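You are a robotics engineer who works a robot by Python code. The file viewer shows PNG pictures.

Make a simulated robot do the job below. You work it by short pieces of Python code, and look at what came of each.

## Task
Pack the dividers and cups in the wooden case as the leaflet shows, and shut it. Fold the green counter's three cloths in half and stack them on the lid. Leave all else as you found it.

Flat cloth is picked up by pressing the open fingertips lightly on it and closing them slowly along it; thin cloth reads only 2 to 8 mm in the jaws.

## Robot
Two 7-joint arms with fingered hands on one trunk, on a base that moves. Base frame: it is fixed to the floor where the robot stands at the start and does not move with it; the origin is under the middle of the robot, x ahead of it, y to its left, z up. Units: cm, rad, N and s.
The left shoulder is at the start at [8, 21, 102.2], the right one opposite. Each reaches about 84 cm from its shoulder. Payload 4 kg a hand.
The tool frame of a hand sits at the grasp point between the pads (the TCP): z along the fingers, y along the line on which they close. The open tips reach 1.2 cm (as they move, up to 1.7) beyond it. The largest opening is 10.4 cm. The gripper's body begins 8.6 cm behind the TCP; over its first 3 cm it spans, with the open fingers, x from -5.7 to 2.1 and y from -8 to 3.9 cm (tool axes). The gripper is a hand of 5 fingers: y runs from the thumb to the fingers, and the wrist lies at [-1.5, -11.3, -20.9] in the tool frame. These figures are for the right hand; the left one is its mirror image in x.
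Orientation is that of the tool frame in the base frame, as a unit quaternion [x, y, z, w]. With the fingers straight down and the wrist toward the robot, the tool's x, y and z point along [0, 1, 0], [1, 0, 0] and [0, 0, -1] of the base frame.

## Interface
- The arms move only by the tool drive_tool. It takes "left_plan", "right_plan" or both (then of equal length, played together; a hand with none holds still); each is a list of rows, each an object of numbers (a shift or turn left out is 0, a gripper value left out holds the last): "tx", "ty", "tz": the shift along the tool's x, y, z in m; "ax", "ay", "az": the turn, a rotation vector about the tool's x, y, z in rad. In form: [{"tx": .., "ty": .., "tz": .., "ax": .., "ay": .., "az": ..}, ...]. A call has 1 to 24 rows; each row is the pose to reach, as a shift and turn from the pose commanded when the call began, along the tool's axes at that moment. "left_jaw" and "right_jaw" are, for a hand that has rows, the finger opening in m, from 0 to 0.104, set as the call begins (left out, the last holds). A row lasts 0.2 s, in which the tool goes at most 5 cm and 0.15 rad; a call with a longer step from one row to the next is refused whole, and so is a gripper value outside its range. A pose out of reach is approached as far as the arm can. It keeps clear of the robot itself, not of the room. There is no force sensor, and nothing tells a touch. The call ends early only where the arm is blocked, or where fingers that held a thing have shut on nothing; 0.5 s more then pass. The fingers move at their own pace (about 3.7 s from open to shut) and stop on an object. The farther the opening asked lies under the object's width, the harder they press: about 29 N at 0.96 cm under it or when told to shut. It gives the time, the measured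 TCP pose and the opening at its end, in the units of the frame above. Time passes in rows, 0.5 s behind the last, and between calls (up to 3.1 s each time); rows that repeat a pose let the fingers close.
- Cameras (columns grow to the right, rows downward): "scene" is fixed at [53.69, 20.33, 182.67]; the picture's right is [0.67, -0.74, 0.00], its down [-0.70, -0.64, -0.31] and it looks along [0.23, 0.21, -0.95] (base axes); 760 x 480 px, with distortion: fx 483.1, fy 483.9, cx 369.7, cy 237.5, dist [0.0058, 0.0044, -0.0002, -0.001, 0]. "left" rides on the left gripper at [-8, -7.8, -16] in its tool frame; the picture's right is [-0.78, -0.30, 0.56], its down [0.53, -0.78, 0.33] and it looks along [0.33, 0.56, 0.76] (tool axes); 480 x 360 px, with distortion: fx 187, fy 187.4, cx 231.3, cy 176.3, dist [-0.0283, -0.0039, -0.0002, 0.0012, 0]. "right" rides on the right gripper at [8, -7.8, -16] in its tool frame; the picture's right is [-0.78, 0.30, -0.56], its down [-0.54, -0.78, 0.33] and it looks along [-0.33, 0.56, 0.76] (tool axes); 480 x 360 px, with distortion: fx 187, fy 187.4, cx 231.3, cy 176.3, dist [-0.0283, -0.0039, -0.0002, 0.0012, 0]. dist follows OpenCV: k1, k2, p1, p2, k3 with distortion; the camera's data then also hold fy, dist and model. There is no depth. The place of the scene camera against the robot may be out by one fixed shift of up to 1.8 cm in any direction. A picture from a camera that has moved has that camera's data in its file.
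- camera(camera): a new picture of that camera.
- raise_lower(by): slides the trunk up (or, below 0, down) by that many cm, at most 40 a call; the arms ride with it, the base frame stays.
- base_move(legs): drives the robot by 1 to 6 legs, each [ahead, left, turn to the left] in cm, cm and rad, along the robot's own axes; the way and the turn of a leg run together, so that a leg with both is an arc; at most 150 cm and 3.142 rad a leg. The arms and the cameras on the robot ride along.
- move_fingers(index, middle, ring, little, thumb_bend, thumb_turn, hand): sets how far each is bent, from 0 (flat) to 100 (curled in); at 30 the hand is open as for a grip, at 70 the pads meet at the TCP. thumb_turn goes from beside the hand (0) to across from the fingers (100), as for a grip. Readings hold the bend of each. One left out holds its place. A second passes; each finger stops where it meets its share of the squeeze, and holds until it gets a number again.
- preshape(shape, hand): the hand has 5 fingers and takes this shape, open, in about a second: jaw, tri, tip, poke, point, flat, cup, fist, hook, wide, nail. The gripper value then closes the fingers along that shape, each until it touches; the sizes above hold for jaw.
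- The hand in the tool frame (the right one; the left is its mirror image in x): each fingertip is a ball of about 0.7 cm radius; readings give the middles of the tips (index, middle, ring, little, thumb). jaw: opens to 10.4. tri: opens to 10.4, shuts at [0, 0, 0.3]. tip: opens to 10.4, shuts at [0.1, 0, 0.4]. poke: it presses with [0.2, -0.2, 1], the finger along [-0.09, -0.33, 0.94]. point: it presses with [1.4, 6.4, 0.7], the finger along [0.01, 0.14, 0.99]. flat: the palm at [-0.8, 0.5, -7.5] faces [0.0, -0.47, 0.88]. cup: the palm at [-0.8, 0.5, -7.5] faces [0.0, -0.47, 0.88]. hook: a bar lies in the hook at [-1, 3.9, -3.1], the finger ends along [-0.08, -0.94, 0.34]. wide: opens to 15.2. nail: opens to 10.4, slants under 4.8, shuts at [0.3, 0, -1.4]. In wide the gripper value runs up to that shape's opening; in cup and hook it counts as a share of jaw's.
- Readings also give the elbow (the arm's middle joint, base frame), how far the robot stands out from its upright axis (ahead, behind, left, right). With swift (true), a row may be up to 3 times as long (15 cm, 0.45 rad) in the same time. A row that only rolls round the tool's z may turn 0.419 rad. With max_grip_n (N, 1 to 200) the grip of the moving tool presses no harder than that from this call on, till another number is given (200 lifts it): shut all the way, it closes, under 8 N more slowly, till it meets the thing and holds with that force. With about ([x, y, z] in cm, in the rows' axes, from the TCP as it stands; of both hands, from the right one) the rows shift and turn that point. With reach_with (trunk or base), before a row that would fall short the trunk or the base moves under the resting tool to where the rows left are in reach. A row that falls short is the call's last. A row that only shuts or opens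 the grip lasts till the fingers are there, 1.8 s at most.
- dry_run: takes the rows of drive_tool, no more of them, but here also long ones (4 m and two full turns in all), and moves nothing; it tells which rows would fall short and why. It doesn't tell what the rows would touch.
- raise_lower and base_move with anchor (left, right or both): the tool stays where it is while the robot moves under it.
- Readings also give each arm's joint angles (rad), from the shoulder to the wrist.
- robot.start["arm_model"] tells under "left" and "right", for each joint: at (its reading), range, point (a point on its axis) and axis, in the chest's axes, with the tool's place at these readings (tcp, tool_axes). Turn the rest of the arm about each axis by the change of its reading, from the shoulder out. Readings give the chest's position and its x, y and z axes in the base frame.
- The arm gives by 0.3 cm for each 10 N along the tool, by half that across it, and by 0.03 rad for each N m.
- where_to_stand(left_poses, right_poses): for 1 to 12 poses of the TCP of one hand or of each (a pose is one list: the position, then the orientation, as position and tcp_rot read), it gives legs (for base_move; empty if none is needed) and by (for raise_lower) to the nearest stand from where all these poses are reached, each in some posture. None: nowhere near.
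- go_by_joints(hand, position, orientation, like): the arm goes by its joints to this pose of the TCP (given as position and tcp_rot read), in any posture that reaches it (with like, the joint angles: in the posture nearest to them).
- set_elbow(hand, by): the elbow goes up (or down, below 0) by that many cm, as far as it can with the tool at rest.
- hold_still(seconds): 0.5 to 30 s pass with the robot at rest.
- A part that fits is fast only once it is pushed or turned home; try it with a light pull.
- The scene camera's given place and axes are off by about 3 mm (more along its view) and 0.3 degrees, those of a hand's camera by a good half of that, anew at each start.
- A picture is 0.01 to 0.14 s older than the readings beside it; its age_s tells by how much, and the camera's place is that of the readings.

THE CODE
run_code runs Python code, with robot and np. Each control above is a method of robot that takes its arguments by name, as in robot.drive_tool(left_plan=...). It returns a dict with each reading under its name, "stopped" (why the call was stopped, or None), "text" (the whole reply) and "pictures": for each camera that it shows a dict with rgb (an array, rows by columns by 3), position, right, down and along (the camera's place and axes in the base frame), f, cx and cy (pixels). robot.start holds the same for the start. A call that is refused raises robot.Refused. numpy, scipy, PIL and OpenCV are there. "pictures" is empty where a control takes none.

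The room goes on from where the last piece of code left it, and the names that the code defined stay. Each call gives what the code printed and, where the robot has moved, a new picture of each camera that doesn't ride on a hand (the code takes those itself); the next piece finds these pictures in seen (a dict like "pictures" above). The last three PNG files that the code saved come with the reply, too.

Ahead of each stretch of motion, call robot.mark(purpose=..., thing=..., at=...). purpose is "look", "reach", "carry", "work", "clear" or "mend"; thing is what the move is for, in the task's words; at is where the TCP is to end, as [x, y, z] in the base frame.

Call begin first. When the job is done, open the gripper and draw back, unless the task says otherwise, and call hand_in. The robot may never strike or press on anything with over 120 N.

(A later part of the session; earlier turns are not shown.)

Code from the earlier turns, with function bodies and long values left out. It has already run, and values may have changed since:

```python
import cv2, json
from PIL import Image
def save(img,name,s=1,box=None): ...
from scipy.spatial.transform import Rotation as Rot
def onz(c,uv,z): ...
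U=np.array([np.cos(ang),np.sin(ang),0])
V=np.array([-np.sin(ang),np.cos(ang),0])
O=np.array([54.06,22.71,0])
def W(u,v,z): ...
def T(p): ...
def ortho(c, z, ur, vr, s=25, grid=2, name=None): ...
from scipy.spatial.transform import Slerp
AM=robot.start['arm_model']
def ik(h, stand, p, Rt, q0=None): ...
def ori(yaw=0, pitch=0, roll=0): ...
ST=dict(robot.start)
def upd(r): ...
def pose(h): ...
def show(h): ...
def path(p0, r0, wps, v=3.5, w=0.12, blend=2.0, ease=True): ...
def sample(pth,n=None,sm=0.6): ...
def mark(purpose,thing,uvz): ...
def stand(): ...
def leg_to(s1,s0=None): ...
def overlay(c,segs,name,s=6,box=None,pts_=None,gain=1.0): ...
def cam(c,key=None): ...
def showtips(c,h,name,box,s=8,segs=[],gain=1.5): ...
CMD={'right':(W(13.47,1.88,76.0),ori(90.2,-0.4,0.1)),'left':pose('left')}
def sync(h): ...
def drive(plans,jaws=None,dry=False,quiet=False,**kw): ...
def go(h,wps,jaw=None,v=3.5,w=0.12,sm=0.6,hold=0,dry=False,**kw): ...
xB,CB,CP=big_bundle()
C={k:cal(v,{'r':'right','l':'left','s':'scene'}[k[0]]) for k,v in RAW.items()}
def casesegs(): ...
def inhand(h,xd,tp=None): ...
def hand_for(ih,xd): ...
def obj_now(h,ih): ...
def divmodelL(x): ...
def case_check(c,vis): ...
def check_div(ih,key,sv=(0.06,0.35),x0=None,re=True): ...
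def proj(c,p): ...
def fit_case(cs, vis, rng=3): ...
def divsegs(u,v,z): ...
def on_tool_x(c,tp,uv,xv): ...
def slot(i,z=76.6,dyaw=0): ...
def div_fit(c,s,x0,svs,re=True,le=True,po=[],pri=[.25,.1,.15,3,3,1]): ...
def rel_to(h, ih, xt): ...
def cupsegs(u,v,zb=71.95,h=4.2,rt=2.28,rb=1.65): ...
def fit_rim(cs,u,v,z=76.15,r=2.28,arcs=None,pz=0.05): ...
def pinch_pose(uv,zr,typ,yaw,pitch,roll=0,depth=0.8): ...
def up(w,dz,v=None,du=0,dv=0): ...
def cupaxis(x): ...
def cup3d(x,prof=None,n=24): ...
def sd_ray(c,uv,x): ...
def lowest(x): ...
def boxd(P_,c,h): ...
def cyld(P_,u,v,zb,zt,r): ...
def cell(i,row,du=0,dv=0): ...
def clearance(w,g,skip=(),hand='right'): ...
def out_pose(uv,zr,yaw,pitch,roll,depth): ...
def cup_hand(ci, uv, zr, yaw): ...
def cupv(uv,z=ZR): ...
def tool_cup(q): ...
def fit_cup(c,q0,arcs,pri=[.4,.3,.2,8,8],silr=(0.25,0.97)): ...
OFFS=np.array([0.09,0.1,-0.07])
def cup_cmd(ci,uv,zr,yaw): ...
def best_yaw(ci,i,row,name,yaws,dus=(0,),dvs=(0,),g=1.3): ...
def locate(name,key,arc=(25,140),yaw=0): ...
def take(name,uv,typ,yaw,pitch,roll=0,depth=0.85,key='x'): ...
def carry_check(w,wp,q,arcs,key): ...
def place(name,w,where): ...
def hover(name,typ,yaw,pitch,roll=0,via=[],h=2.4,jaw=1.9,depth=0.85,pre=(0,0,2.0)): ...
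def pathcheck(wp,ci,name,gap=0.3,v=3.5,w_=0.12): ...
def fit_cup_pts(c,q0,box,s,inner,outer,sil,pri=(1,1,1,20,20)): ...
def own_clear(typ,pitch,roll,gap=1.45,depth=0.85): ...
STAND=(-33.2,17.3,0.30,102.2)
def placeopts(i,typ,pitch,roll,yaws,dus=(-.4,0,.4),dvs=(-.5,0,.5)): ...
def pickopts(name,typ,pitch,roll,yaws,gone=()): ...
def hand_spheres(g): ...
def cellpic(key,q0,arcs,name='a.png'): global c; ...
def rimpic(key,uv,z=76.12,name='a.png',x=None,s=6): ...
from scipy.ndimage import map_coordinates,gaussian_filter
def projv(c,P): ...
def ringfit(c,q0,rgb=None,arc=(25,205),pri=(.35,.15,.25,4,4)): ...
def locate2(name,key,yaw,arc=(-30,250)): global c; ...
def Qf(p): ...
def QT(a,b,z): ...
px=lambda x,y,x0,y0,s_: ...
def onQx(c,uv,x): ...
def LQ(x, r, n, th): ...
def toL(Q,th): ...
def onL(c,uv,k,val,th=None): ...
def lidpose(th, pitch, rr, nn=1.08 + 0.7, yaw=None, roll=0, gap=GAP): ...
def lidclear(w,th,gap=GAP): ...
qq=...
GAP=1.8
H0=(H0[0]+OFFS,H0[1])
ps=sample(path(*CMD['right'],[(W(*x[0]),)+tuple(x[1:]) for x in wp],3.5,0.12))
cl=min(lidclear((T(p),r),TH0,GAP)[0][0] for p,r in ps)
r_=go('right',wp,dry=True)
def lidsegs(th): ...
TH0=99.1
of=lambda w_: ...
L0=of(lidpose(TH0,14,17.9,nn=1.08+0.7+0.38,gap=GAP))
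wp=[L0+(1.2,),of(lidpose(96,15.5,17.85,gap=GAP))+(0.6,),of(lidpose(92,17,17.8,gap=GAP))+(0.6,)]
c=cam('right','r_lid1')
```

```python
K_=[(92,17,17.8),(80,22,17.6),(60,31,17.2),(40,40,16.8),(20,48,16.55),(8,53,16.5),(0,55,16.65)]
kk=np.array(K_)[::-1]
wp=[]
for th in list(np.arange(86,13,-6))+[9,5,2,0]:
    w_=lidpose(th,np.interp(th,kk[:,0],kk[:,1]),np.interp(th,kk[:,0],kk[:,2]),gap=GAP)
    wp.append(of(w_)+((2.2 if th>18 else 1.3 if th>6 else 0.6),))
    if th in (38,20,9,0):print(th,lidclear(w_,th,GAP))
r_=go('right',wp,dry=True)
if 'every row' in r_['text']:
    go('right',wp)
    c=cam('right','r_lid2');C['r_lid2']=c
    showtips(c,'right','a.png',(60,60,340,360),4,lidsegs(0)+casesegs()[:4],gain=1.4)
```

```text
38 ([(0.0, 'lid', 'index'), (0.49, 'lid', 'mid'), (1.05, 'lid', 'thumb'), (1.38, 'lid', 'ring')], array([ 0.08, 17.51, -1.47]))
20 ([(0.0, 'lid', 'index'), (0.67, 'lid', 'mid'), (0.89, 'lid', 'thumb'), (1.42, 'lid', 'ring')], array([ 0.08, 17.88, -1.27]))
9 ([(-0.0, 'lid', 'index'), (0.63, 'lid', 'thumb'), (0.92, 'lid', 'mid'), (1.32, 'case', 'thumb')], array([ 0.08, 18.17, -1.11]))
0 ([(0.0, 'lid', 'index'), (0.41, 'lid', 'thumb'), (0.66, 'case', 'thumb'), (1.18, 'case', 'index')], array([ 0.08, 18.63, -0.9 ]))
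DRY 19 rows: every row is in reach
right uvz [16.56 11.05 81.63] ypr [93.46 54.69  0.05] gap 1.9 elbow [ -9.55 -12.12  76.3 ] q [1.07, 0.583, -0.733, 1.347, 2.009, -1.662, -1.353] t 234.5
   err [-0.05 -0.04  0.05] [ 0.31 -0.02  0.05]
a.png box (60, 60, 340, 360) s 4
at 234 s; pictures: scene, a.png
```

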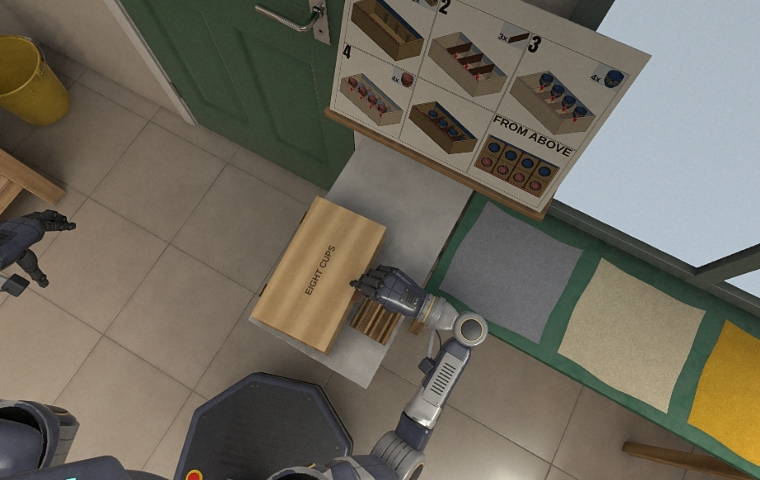

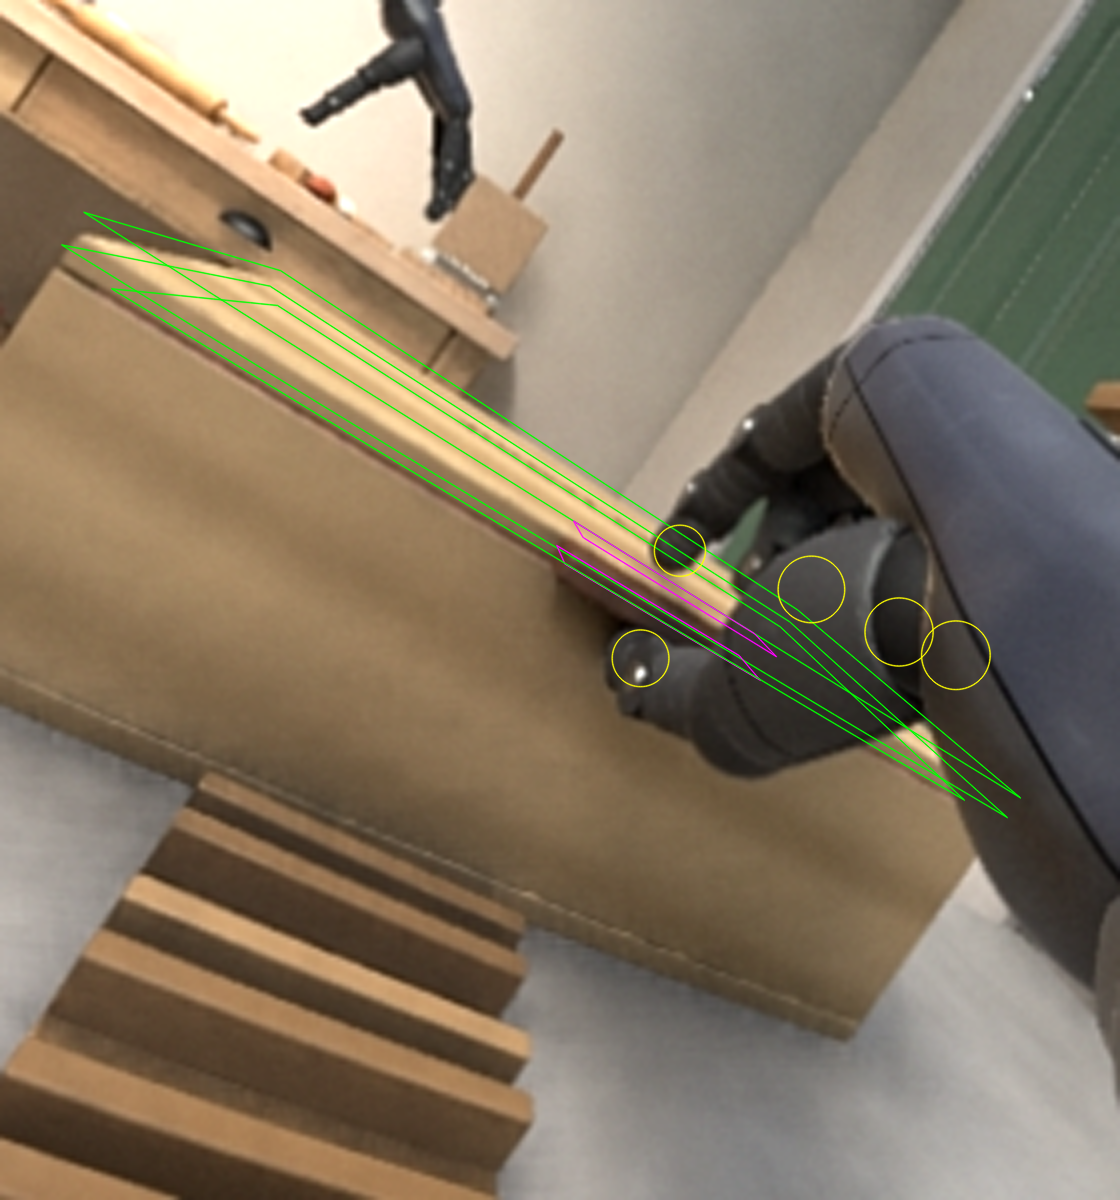

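```python
save(np.clip(c['rgb']*1.4,0,255).astype('u1'),'a.png',7,(65,105,225,235))
s=cam('scene','s_shut');C['s_shut']=s
ortho(s,72.3,(18,60),(-92,4),12,5,'b.png')
print({k:v for k,v in ST.items() if k not in('pictures','text')})
```

```text
{'stopped': None, 'time_s': 234.5, 'left_position': [31.84, 83.16, 91.52], 'left_tcp_rot': [0.496, 0.868, -0.002, 0.0], 'left_finger_gap': 10.37, 'left_shape': 'jaw', 'left_bend': [30.0, 30.0, 30.0, 30.0, 30.0, 97.0], 'left_fingertips': [[-0.52, 5.85, 0.28], [1.12, 5.88, 0.41], [2.85, 6.01, 0.01], [4.32, 5.72, -1.84], [-0.01, -5.9, 0.26]], 'left_joint angles': [1.539, 1.29, -0.888, 2.042, 1.363, -1.693, 0.309], 'left_elbow': [-1.3, 78.0, 92.7], 'right_position': [67.58, 37.32, 81.63], 'right_tcp_rot': [-0.131, 0.878, 0.454, -0.068], 'right_finger_gap': 1.9, 'right_shape': 'tip', 'right_bend': [62.0, 93.0, 95.0, 96.0, 63.0, 100.0], 'right_fingertips': [[-0.09, 1.64, 0.39], [-0.8, -0.4, -4.72], [-2.48, -0.71, -5.69], [-3.58, -0.78, -6.25], [0.03, -1.66, 0.18]], 'right_joint angles': [1.07, 0.583, -0.733, 1.347, 2.009, -1.662, -1.353], 'right_elbow': [47.6, 8.7, 76.3], 'trunk travel left (down, up)': [-39.7, 44.3], 'robot x, y, heading': [17.38, 31.6, 0.532], 'stands out': [51.0, 27.0, 56.0, 48.0], 'chest position': [17.71, 31.75, 102.15], 'chest axes': [[0.8607, 0.5092, -0.0019], [-0.5092, 0.8607, -0.0003], [0.0015, 0.0012, 1.0]], 'arm_model': {'left': {'at': [1.54235, 1.2905, -0.88767, 2.04448, 1.36467, -1.69245, 0.30875], 'range': [[-1.8675, 1.8675], [-1.15192, 2.16421], [-2.56563, 2.56563], [0.03491, 2.56563], [-2.86234, 2.86234], [-2.00713, 2.00713], [-3.00197, 3.00197]], 'point': [[7.76, 20.88, 7.05], [7.77, 20.89, 0.05], [8.02, 29.54, -2.43], [7.05, 49.42, -9.43], [12.82, 44.66, -3.09], [26.7, 38.47, 10.52], [30.93, 38.47, 4.93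]], 'axis': [[-0.0022, -0.0011, 1.0], [0.9996, -0.0284, 0.0022], [-0.0279, -0.9609, 0.2755], [0.6265, -0.2316, -0.7442], [-0.6804, 0.3032, -0.6672], [-0.2439, -0.9522, -0.184], [-0.6034, 0.0005, 0.7975]], 'slides': [False, False, False, False, False, False, False], 'tcp': [38.09, 36.96, -10.39], 'tool_axes': [[0.0016, 1.0, 0.0006], [1.0, -0.0016, 0.0019], [0.0019, 0.0006, -1.0]]}, 'right': {'at': [0.31905, 1.76331, -1.24966, 1.67726, 1.15925, -1.71723, 1.2795], 'range': [[-1.8675, 1.8675], [-1.15192, 2.16421], [-2.56563, 2.56563], [0.03491, 2.56563], [-2.86234, 2.86234], [-2.00713, 2.00713], [-3.00197, 3.00197]], 'point': [[7.76, -21.12, 7.0], [7.77, -21.11, 0.0], [16.16, -23.88, 1.74], [35.24, -32.19, 5.18], [34.67, -22.68, 7.5], [37.51, -3.36, 13.4], [41.74, -3.35, 7.82]], 'axis': [[0.0022, 0.0011, -1.0], [-0.3136, -0.9496, -0.0017], [0.9316, -0.308, 0.1931], [-0.2735, -0.2438, 0.9305], [0.1391, 0.9471, 0.2891], [0.7629, -0.2886, 0.5785], [0.6043, 0.0003, -0.7967]], 'slides': [False, False, False, False, False, False, False], 'tcp': [48.92, -1.84, -7.49], 'tool_axes': [[0.0009, 1.0, 0.0011], [1.0, -0.0009, 0.0031], [0.0031, 0.0011, -1.0]]}}, "right joints allow a turn about the tool's z of": [4.014, -1.745], 'taken': ''}
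at 234 s; pictures: a.png, b.png
```

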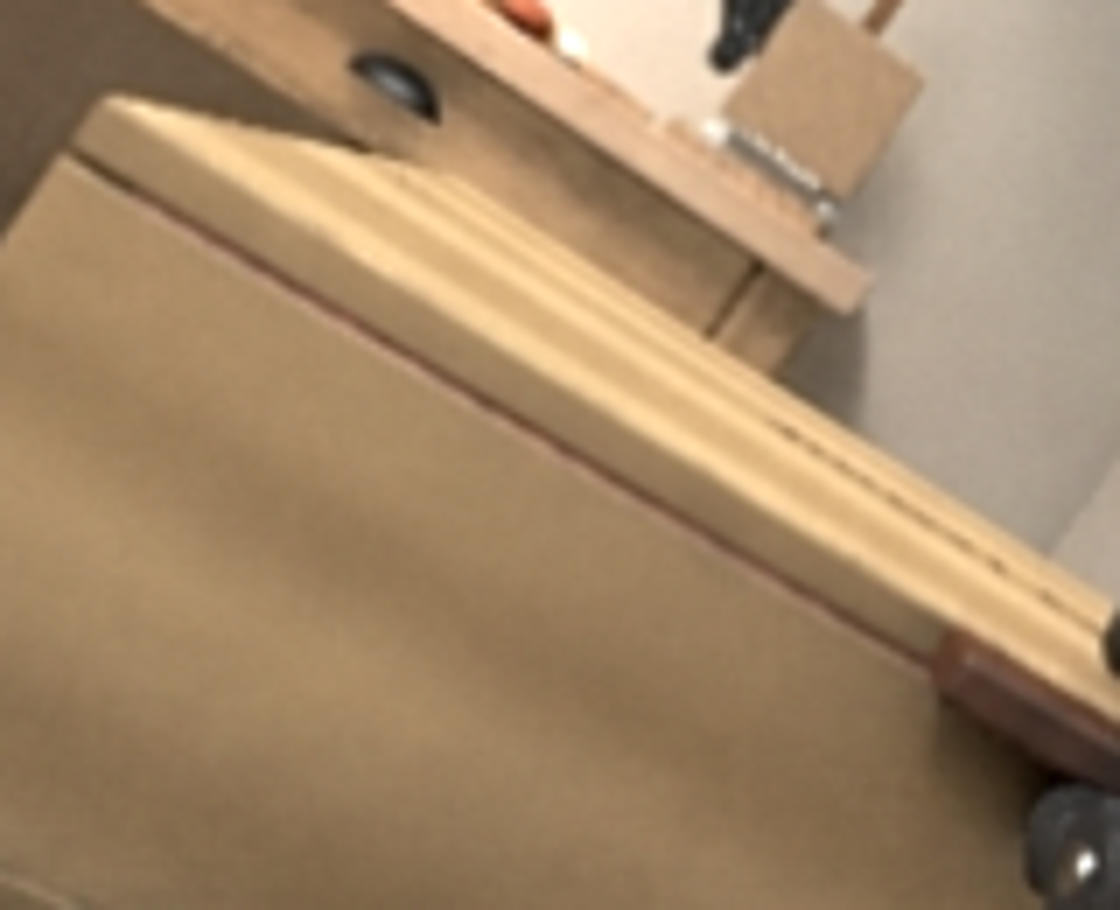

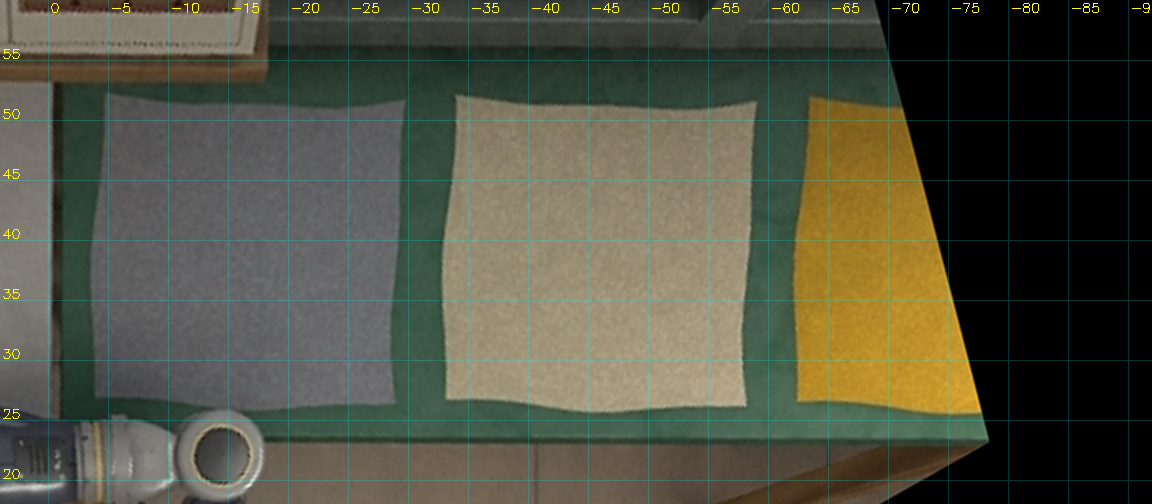

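```python
w=(T(CMD['right'][0]),CMD['right'][1])
mark('clear','lid of the wooden case',(15,2,90))
go('right',[up(w,-0.1,1.0,du=0.2,dv=-3.2),((16.5,5,85),ori(80,45,0)),((15,2,90),ori(45,22,0))],w=0.14)
s=cam('scene','s_shut2');C['s_shut2']=s
c=cam('right','r_shut2');C['r_shut2']=c
save(c['rgb'],'a.png',2,(0,0,480,360))
st=stand();print(st)
for z in (20,28,35):
    print(z,[np.round((lambda d:[np.hypot(*d),np.degrees(np.arctan2(d[1],d[0])-st[2])])(T(onz(s,uv,z))[:2]-st[:2]),1).tolist() for uv in [(260,372),(315,383),(352,445),(194,410),(176,470)]])
ortho(s,0,(-30,45),(-45,45),10,5,'b.png')
```

```text
right uvz [14.92  1.97 90.12] ypr [44.95 22.34 -0.16] gap 1.72 elbow [-11.98 -19.25  79.9 ] q [1.414, 0.785, -0.737, 2.138, 1.356, -1.543, -0.246] t 237.4
   err [-0.08 -0.03  0.12] [-0.34 -0.18  0.04]
[-33.28  17.25   0.3  102.19]
20 [[26.6, 19.3], [27.1, -20.2], [26.9, -68.0], [27.6, 69.3], [26.8, 106.5]]
28 [[26.0, 15.6], [27.4, -22.0], [27.3, -66.7], [25.5, 65.6], [23.8, 104.6]]
35 [[25.6, 12.2], [27.7, -23.5], [27.6, -65.6], [23.7, 61.9], [21.2, 102.5]]
at 237 s; pictures: scene, a.png, b.png
```

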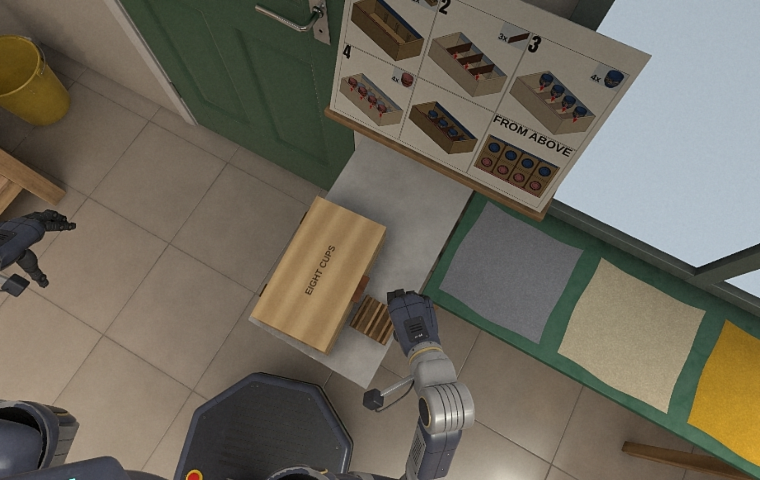

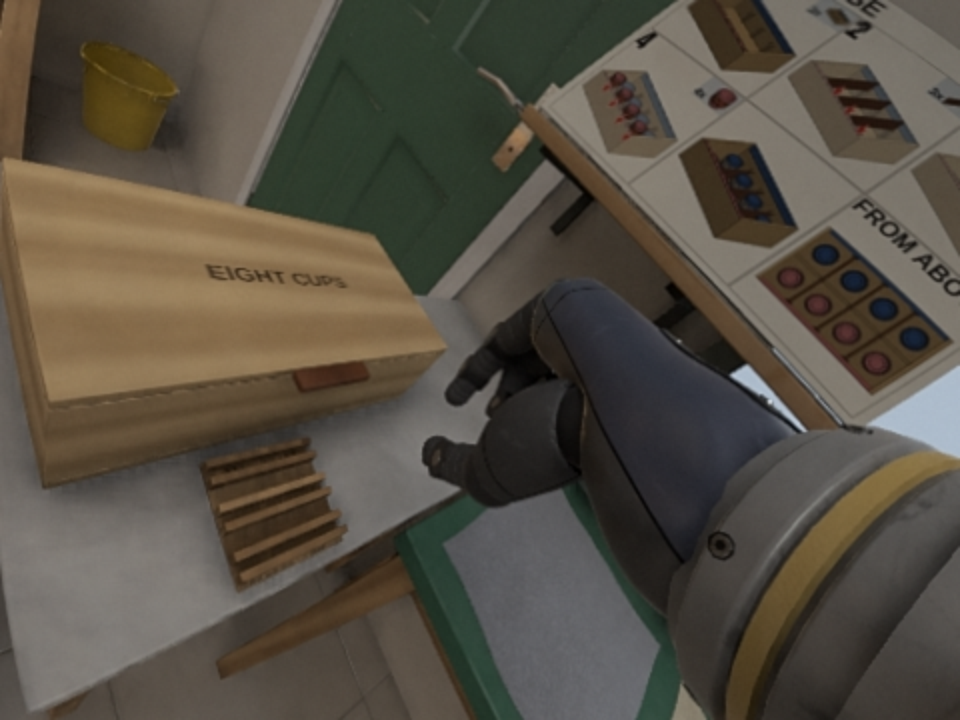

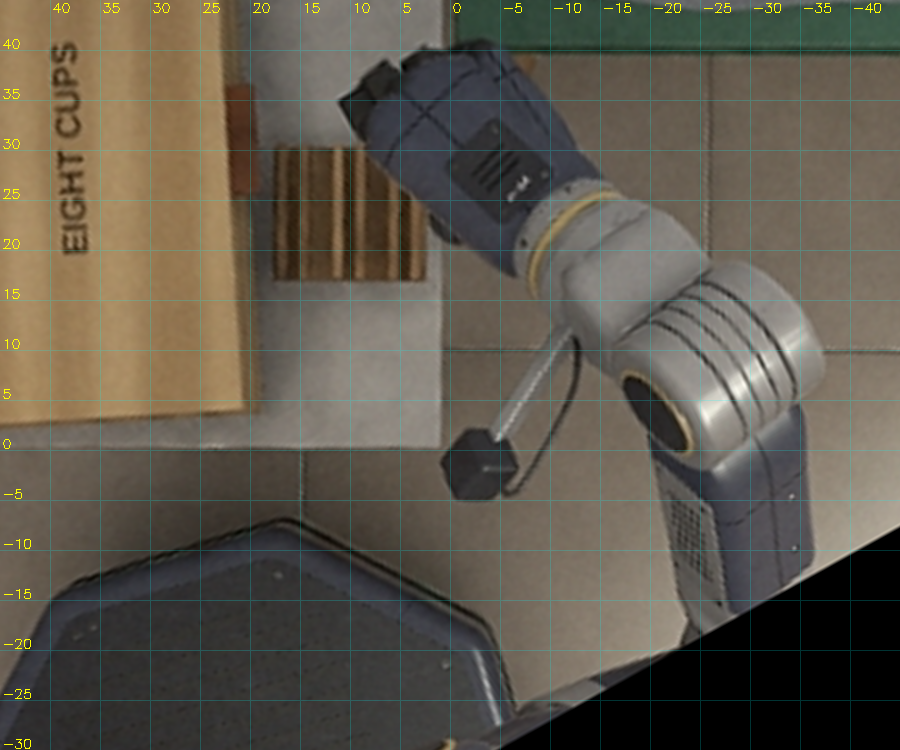

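```python
cl_=cam('left','l_pre');C['l_pre']=cl_
im=np.hstack([C['l0']['rgb'],cl_['rgb']]);Image.fromarray(im).resize((1440,540)).save('a.png')
ortho(C['l0'],0,(-70,40),(-120,10),6,10,'b.png')
ROLL=8;TOE=3;HALF=9.7
def pair(cu,cv,z,yaw,pitch=0,half=HALF,roll=ROLL,toe=TOE):
    a=np.radians(yaw);l=np.array([-np.sin(a),np.cos(a),0]);c_=np.array([cu,cv,z])
    return {'left':(c_+half*l,ori(yaw-toe,pitch,-roll)),'right':(c_-half*l,ori(yaw+toe,pitch,roll))}
def chk(st,pr):
    out=[]
    for h in pr:
        e=ik(h,st,W(*pr[h][0]),pr[h][1],np.array(ST[h+'_joint angles']));out.append((h[0],round(float(e[0]),2),'marg',round(float(e[3]),2),'q',e[1].round(1).tolist(),'elb',e[2].round(0).tolist()))
    for o in out:print('   ',o)
R_=np.radians
print('grey');chk((-23,-30,R_(12),102.2),pair(39,-16.7,73,-1.5))
print('carry');chk((-23,-30,R_(12),102.2),pair(29,-16.7,98,5,12))
for hd in (52,62):
    print('lay',hd);st=(-23,-30,R_(hd),102.2)
    chk(st,pair(15.3,28,94,93.5,15));chk(st,pair(16.1,17,84,93.5,45))
print('beige');chk((-23,-30,R_(-10),102.2),pair(39,-46,73,-1.5))
print('yellow');chk((-18,-50,R_(-20),102.2),pair(39,-75.3,73,-1.5))
```

```text
grey
    ('l', 0.0, 'marg', 0.96, 'q', [0.4, 1.1, -1.1, 1.1, 0.9, -1.0, 0.3], 'elb', [1.0, 9.0, 88.0])
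    ('r', 0.0, 'marg', 0.72, 'q', [0.5, 1.1, -1.3, 1.4, 0.5, -1.3, 1.1], 'elb', [14.0, -57.0, 87.0])
carry
    ('l', 0.0, 'marg', 0.59, 'q', [0.7, 1.6, -1.1, 1.8, 1.1, -1.4, 0.8], 'elb', [-4.0, 18.0, 101.0])
    ('r', 0.0, 'marg', 0.43, 'q', [0.6, 1.7, -1.2, 1.8, 1.0, -1.6, 1.3], 'elb', [16.0, -61.0, 106.0])
lay 52
    ('l', 0.0, 'marg', 0.3, 'q', [0.4, 1.7, -1.4, 1.4, 0.7, -1.7, 1.6], 'elb', [-27.0, 18.0, 106.0])
    ('r', 0.25, 'marg', 0.0, 'q', [-0.1, 1.7, -0.4, 0.0, 1.1, -1.1, -0.8], 'elb', [16.0, -12.0, 104.0])
    ('l', 0.0, 'marg', 0.58, 'q', [-0.8, 0.5, 0.0, 1.6, -1.3, -1.4, 1.1], 'elb', [-23.0, -10.0, 75.0])
    ('r', 0.0, 'marg', 1.05, 'q', [0.4, 0.8, -0.4, 1.1, 1.5, -1.0, -1.0], 'elb', [16.0, -27.0, 80.0])
lay 62
    ('l', 0.0, 'marg', 0.34, 'q', [0.1, 1.6, -1.3, 1.2, 0.6, -1.7, 1.5], 'elb', [-28.0, 15.0, 103.0])
    ('r', 0.0, 'marg', 0.52, 'q', [0.3, 1.5, -0.6, 0.6, 1.2, -1.2, -0.5], 'elb', [21.0, -12.0, 98.0])
    ('l', 0.0, 'marg', 0.6, 'q', [-0.8, 0.6, -0.1, 1.4, -1.3, -1.4, 1.2], 'elb', [-24.0, -10.0, 76.0])
    ('r', 0.0, 'marg', 1.01, 'q', [0.7, 0.7, -0.5, 1.3, 1.5, -1.0, -0.9], 'elb', [16.0, -26.0, 78.0])
beige
    ('l', 0.0, 'marg', 0.78, 'q', [0.3, 1.1, -1.3, 1.3, 0.6, -1.2, 1.0], 'elb', [14.0, -5.0, 89.0])
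    ('r', 0.0, 'marg', 0.92, 'q', [0.5, 1.1, -1.1, 1.2, 0.9, -1.1, 0.3], 'elb', [-0.0, -70.0, 87.0])
yellow
    ('l', 0.0, 'marg', 0.64, 'q', [0.4, 1.2, -1.4, 1.4, 0.5, -1.4, 1.4], 'elb', [24.0, -31.0, 90.0])
    ('r', 0.0, 'marg', 0.93, 'q', [0.5, 1.1, -1.1, 1.1, 1.0, -1.1, 0.1], 'elb', [-2.0, -93.0, 88.0])
at 237 s; pictures: a.png, b.png
```

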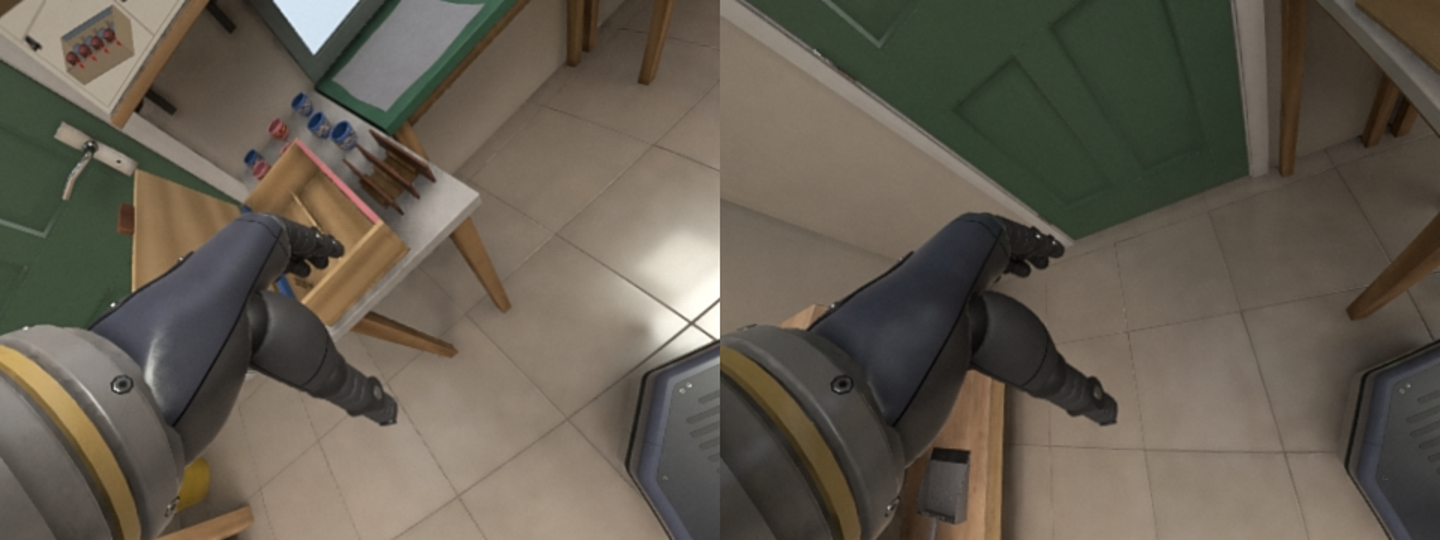

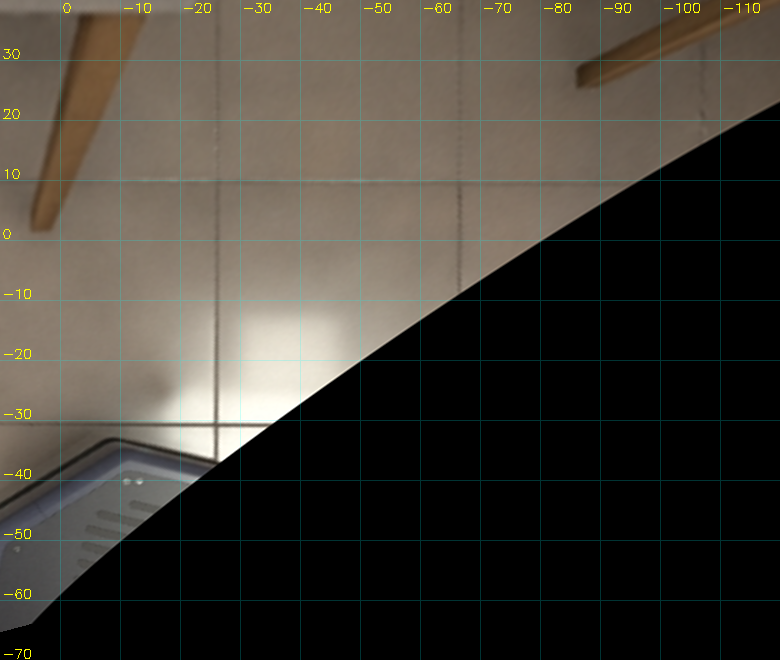

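```python
def base_to(s1,legs=None):
    lg=legs or [leg_to(s1)]
    r=upd(robot.base_move(legs=lg));print(r['stopped'],stand(),np.degrees(stand()[2]))
    for h in ('left','right'): sync(h);show(h)
    return r
mark('reach','grey cloth',(39,-26.4,73))
r=base_to((-22,-29,R_(12)))
r=upd(robot.preshape(shape='tip',hand='left'));print(ST['left_fingertips'],ST['left_finger_gap']);sync('left')
cl_=cam('left','l_g0');C['l_g0']=cl_;c=cam('right','r_g0');C['r_g0']=c
Image.fromarray(np.hstack([cl_['rgb'],c['rgb']])).resize((1440,540)).save('a.png')
```

```text
None [-21.98 -29.06   0.21 102.19] 12.092351256316373
left uvz [ 7.78 15.2  91.49] ypr [11.99 -0.13 -0.22] gap 10.37 elbow [-25.31  20.77  92.7 ] q [1.539, 1.29, -0.89, 2.042, 1.361, -1.691, 0.309] t 240.3
right uvz [ 24.68 -48.5   90.12] ypr [40.06 22.24 -0.08] gap 1.72 elbow [ -3.88 -67.36  79.9 ] q [1.414, 0.785, -0.738, 2.136, 1.358, -1.545, -0.246] t 240.3
[[-0.05, 5.8, 0.24], [0.92, -0.24, -4.61], [2.53, -0.62, -5.28], [3.59, -0.84, -5.52], [-0.01, -5.9, 0.26]] 9.88
at 241 s; pictures: scene, a.png
```

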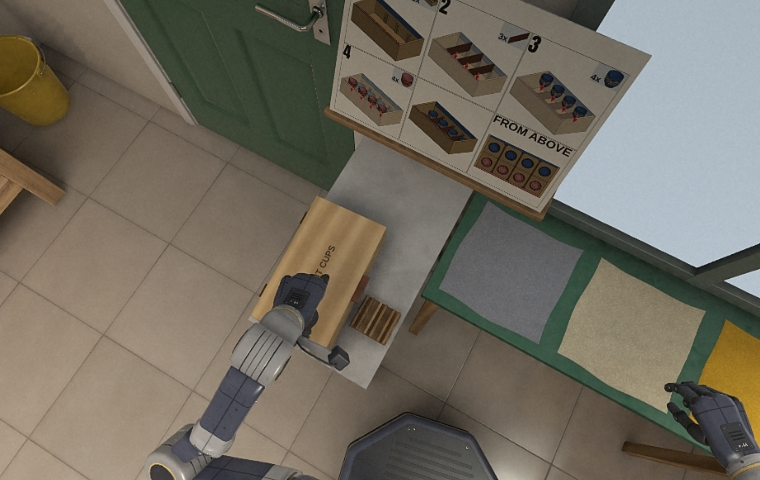

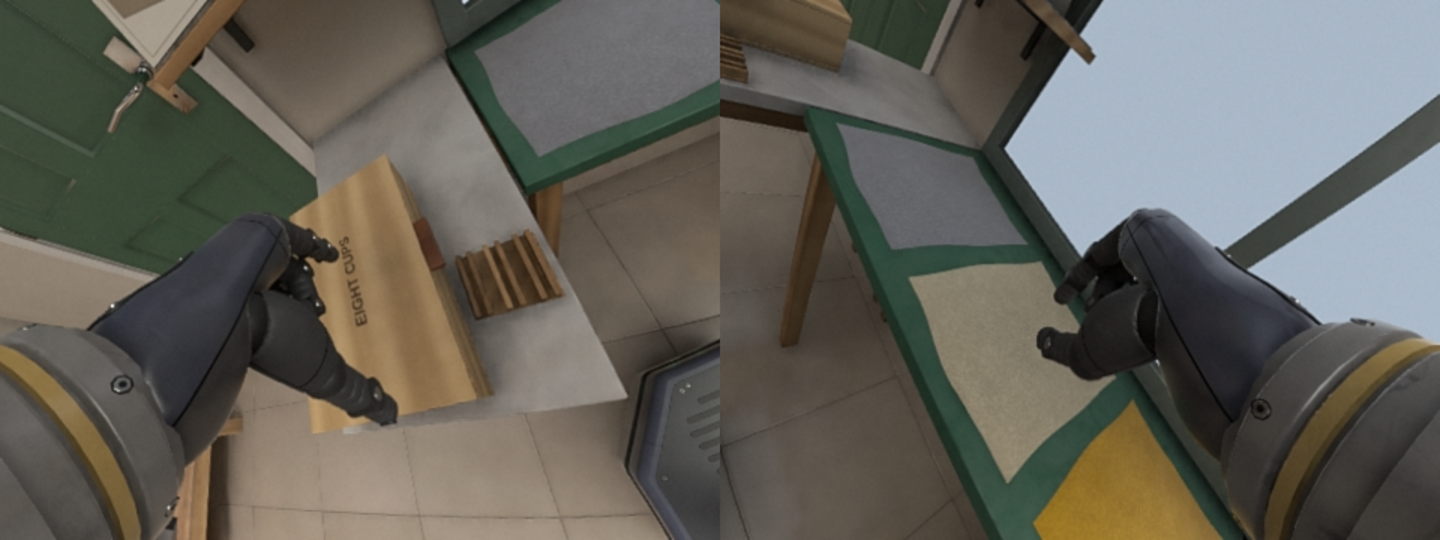

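```python
s=cam('scene','s_g0');C['s_g0']=s
def corner(c,uvz,win=3):
    p0=proj(c,W(*uvz));g=c['rgb'].astype('f4');g=(g[...,0]-0.55*g[...,1]+0.3*g[...,2]).astype('f4')
    p=cv2.cornerSubPix(g,np.array([[p0]],'f4'),(win,win),(-1,-1),(3,40,0.01))[0,0];return p,p0
cs={'g_fl':(52.2,-4.7),'g_fr':(51.7,-29.7),'g_nr':(26.4,-28.9),'g_nl':(26.9,-3.9),'b_fl':(52.1,-34),'b_nr':(26.2,-58.1),'b_nl':(26.7,-33.2),'y_nl':(26.6,-62.5)}
tiles=[]
for k,(u,v) in cs.items():
    col=[]
    for cc in (s,c,cl_):
        p0=proj(cc,W(u,v,72.3))
        if np.isnan(p0).any() or not(12<p0[0]<cc['rgb'].shape[1]-12 and 12<p0[1]<cc['rgb'].shape[0]-12): col.append(np.zeros((168,168,3),'u1'));continue
        M=np.array([[8,0,84-8*p0[0]],[0,8,84-8*p0[1]]]);t=cv2.warpAffine(np.clip(cc['rgb']*1.4,0,255).astype('u1'),M,(168,168),flags=cv2.INTER_CUBIC)
        cv2.circle(t,(84,84),2,(255,0,0),-1);cv2.putText(t,k,(2,12),0,.45,(255,255,0),1);col.append(t)
    tiles.append(np.vstack(col))
Image.fromarray(np.hstack(tiles)).save('a.png')
overlay(c,casesegs()[:4]+lidsegs(0),'b.png',6,(0,0,130,100),gain=1.4);overlay(cl_,lidsegs(0),'c.png',4,(170,80,400,310),gain=1.2);
```

```text
b.png box (0, 0, 130, 100) s 6
c.png box (170, 80, 400, 310) s 4
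at 241 s; pictures: a.png, b.png, c.png
```

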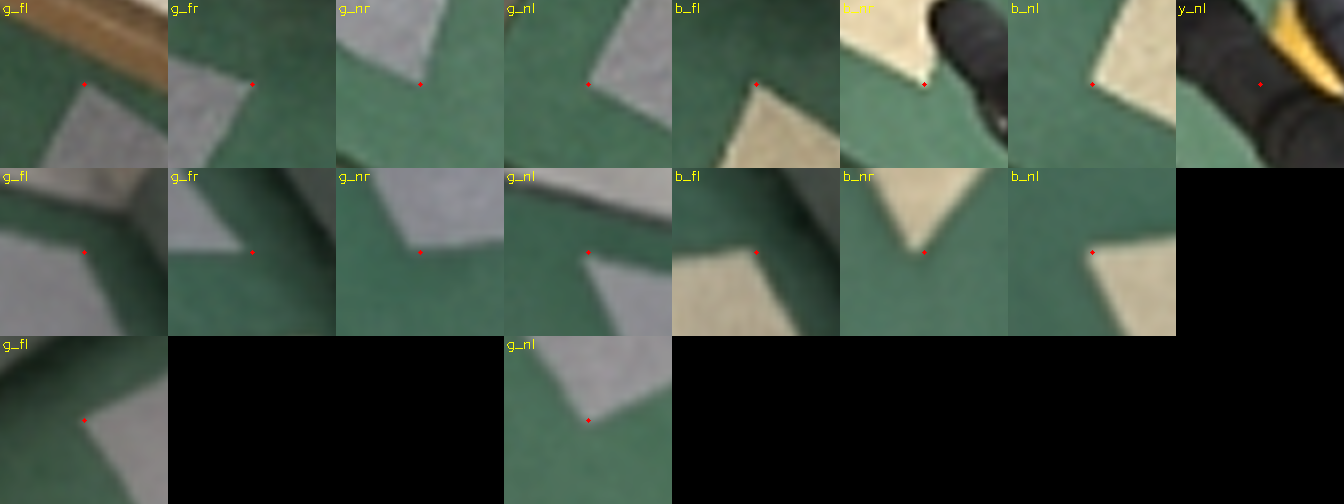

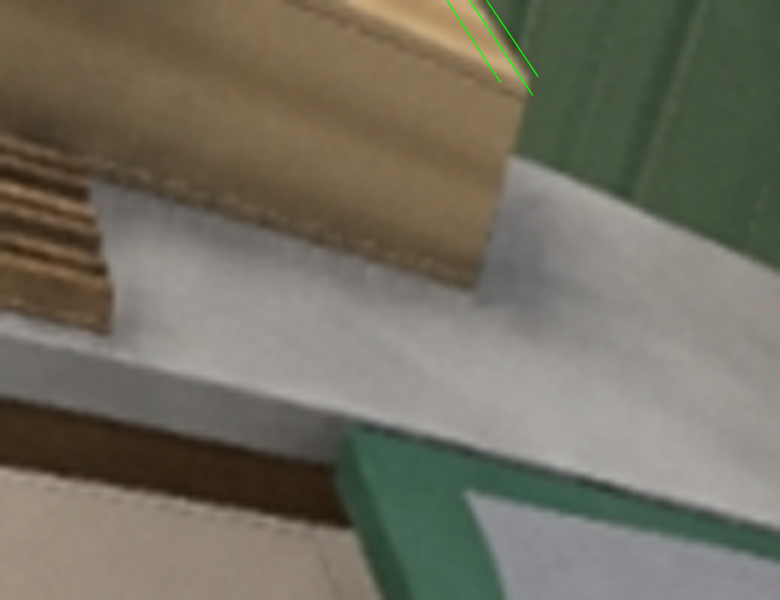

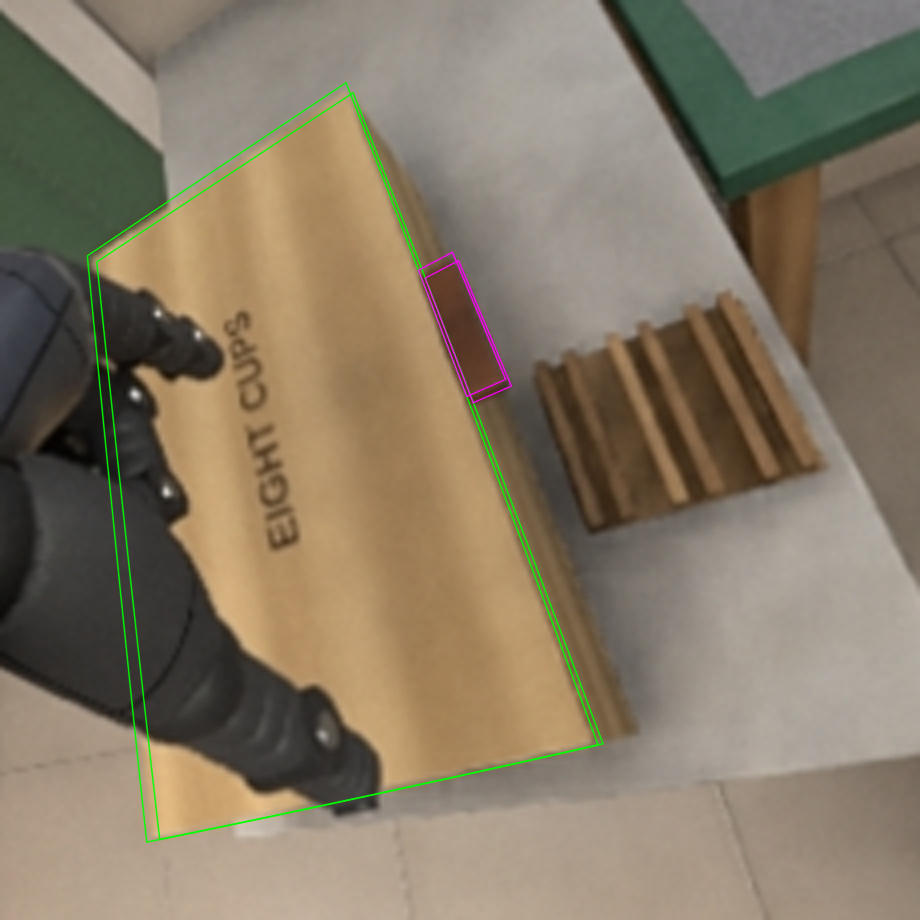

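```python
def go2(prs,jaw=None,v=3.5,w=0.12,sm=0.6,dry=False,hold=0,**kw):
    # prs: list of (pair dict[,cm per row]); both hands share the timing
    ts=[0.];P_={h:[CMD[h][0]] for h in ('left','right')};Rr={h:[CMD[h][1]] for h in P_}
    for x in prs:
        pr,vv=(x if isinstance(x,tuple) else (x,v));d=1e-3
        for h in P_:
            p=W(*pr[h][0]);d=max(d,np.linalg.norm(p-P_[h][-1])/vv,(Rr[h][-1].inv()*pr[h][1]).magnitude()/w);P_[h].append(p);Rr[h].append(pr[h][1])
        ts.append(ts[-1]+d)
    ts=np.array(ts);pl={}
    for h in P_:
        ps=sample((ts,np.array(P_[h]),Slerp(ts,Rot.concatenate(Rr[h]))),sm=sm);pl[h]=ps+[ps[-1]]*hold
    if dry=='plan':return pl
    return drive(pl,{h:jaw for h in pl},dry=dry,**kw)
def shift(pr,du=0,dv=0,dz=0): return {h:(pr[h][0]+[du,dv,dz],pr[h][1]) for h in pr}
def pics(key,box=None,s_=2,gain=1.3,name='a.png'):
    for h in ('left','right'): C[h[0]+key]=cam(h,h[0]+key)
    im=np.hstack([C['l'+key]['rgb'],C['r'+key]['rgb']]);im=np.clip(im*gain,0,255).astype('u1')
    Image.fromarray(im).resize((1600,600),Image.BICUBIC).save(name)
GC=(39.05,-16.55,-1.4)
hov=pair(GC[0],GC[1],75.6,GC[2],1)
via={'left':(np.array([26,-1.,86.5]),ori(2,4,-5)),'right':(np.array([33,-33.,83]),ori(14,8,6))}
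wp=[via,(shift(hov,-1,0,2),3),(hov,1.5)]
r_=go2(wp,dry=True)
if 'every row' in r_['text']:
    mark('reach','grey cloth',hov['right'][0]-[0,0,2.6])
    go2(wp,jaw=5.5);print(ST['left_fingertips'],ST['right_fingertips'])
    pics('g1')
```

```text
DRY 16 rows: every row is in reach
left uvz [39.16 -6.86 75.7 ] ypr [-4.57  0.84 -8.03] gap 5.29 elbow [ 1.5  12.07 90.6 ] q [0.48, 1.197, -1.237, 1.216, 0.981, -1.065, 0.408] t 245.6
   err [-0.13 -0.    0.1 ] [ 0.18 -0.04  0.15]
right uvz [ 38.89 -26.36  75.58] ypr [1.59 1.07 8.04] gap 5.21 elbow [ 12.78 -54.5   83.4 ] q [0.414, 0.932, -1.025, 1.508, 0.38, -1.443, 0.925] t 245.6
   err [ 0.08 -0.11 -0.02] [-0.07  0.04 -0.  ]
[[-0.02, 3.39, 0.41], [0.91, -0.27, -4.69], [2.51, -0.66, -5.51], [3.7, -0.8, -6.22], [0.02, -3.55, 0.24]] [[-0.01, 3.43, 0.4], [-0.8, -0.4, -4.72], [-2.48, -0.71, -5.69], [-3.58, -0.78, -6.25], [0.03, -3.46, 0.29]]
at 246 s; pictures: scene, a.png
```

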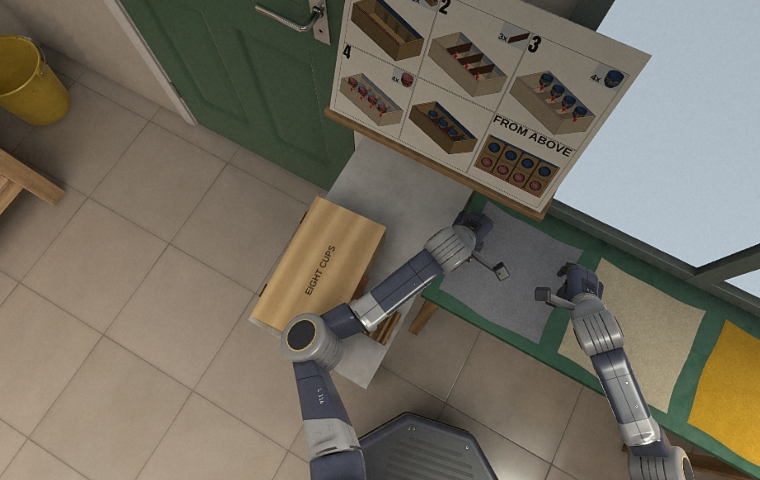

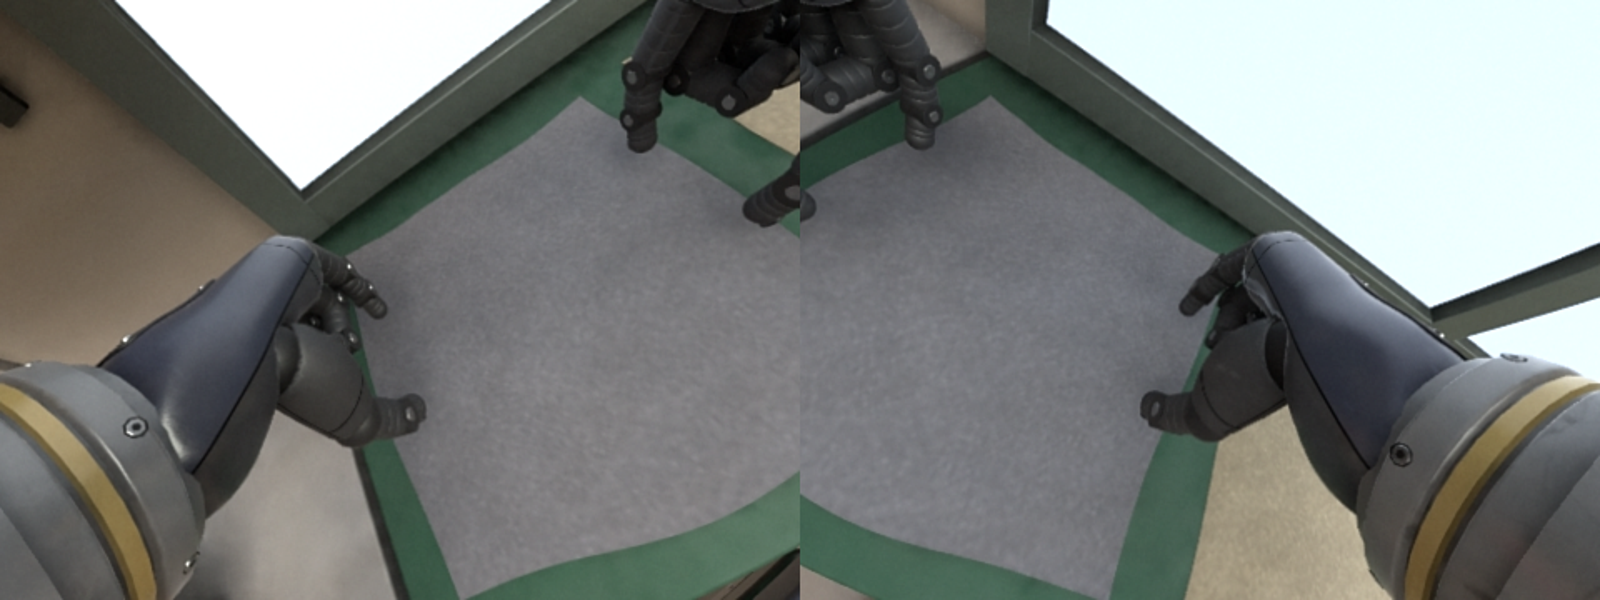

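```python
def hp(im):
    g=im.astype('f4').mean(2);return gaussian_filter(g,1.2)-gaussian_filter(g,6)
def sweep(a,b,ur,vr,zs):
    out=[]
    for z in zs:
        A=hp(ortho(a,z,ur,vr,12,0));B=hp(ortho(b,z,ur,vr,12,0))
        (dx,dy),resp=cv2.phaseCorrelate(A,B,cv2.createHanningWindow(A.shape[::-1],cv2.CV_32F))
        out.append((z,round(float((A*B).sum()/np.sqrt((A*A).sum()*(B*B).sum())),2),round(dx/12,2),round(dy/12,2),round(resp,2)))
    return out
print(sweep(C['lg1'],C['rg1'],(31,46),(-22,-11),[71.8,72.0,72.2,72.4,72.6]))
def tipsW(h):
    p,r=pose(h);t=np.array(ST[h+'_fingertips']);return T(p+r.apply(t[0])),T(p+r.apply(t[4]))
print(tipsW('left'),tipsW('right'))
A=ortho(C['lg1'],72.15,(23,55),(-33,0),20,2);B=ortho(C['rg1'],72.15,(23,55),(-33,0),20,2)
Image.fromarray(np.clip(np.hstack([A,B])*1.4,0,255).astype('u1')).save('a.png')
```

```text
[(71.8, 0.57, -0.1, 0.06, 1.09), (72.0, 0.77, -0.03, 0.06, 1.06), (72.2, 0.81, 0.07, 0.07, 1.11), (72.4, 0.66, 0.14, 0.07, 1.07), (72.6, 0.4, 0.25, 0.08, 1.03)]
(array([42.54, -7.2 , 75.35]), array([35.63, -6.59, 75.41])) (array([ 42.33, -26.22,  75.25]), array([ 35.44, -26.39,  75.23]))
at 246 s; pictures: a.png
```

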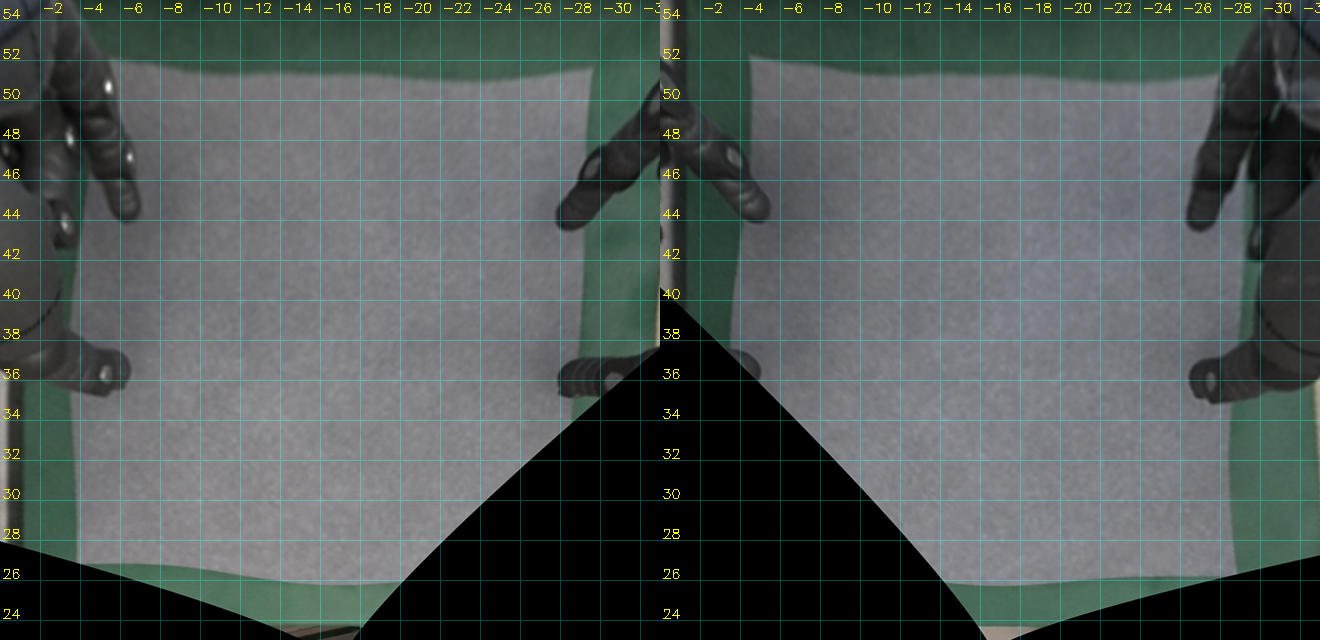

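```python
def cur2(): return {h:(T(CMD[h][0]),CMD[h][1]) for h in ('left','right')}
pr=cur2();pr={'left':(pr['left'][0]+[0.25,0.2,-2.72],pr['left'][1]),'right':(pr['right'][0]+[-0.15,0.25,-2.6],pr['right'][1])}
go2([(shift(pr,dz=0.8),1.0),(pr,0.35)])
print(tipsW('left'),tipsW('right'));print(ST['left_fingertips'],ST['right_fingertips'])
pics('g2')
```

```text
left uvz [39.44 -6.65 73.23] ypr [-4.58  0.68 -8.02] gap 5.42 elbow [ 1.26 11.51 89.5 ] q [0.471, 1.152, -1.248, 1.171, 0.962, -1.014, 0.379] t 247.3
   err [-0.1  -0.    0.35] [ 0.35 -0.02  0.14]
right uvz [ 38.73 -26.2   73.21] ypr [1.5  0.99 8.13] gap 5.39 elbow [ 11.93 -54.6   82.6 ] q [0.424, 0.89, -1.061, 1.485, 0.351, -1.386, 0.939] t 247.3
   err [ 0.06 -0.2   0.21] [-0.    0.13  0.1 ]
(array([42.81, -7.  , 72.87]), array([35.9 , -6.38, 72.95])) (array([ 42.16, -26.06,  72.87]), array([ 35.21, -26.23,  72.95]))
[[-0.02, 3.39, 0.41], [0.91, -0.27, -4.69], [2.51, -0.66, -5.51], [3.7, -0.8, -6.22], [0.02, -3.55, 0.24]] [[-0.01, 3.43, 0.4], [-0.8, -0.4, -4.72], [-2.48, -0.71, -5.69], [-3.58, -0.78, -6.25], [0.03, -3.52, 0.21]]
at 247 s; pictures: scene, a.png
```

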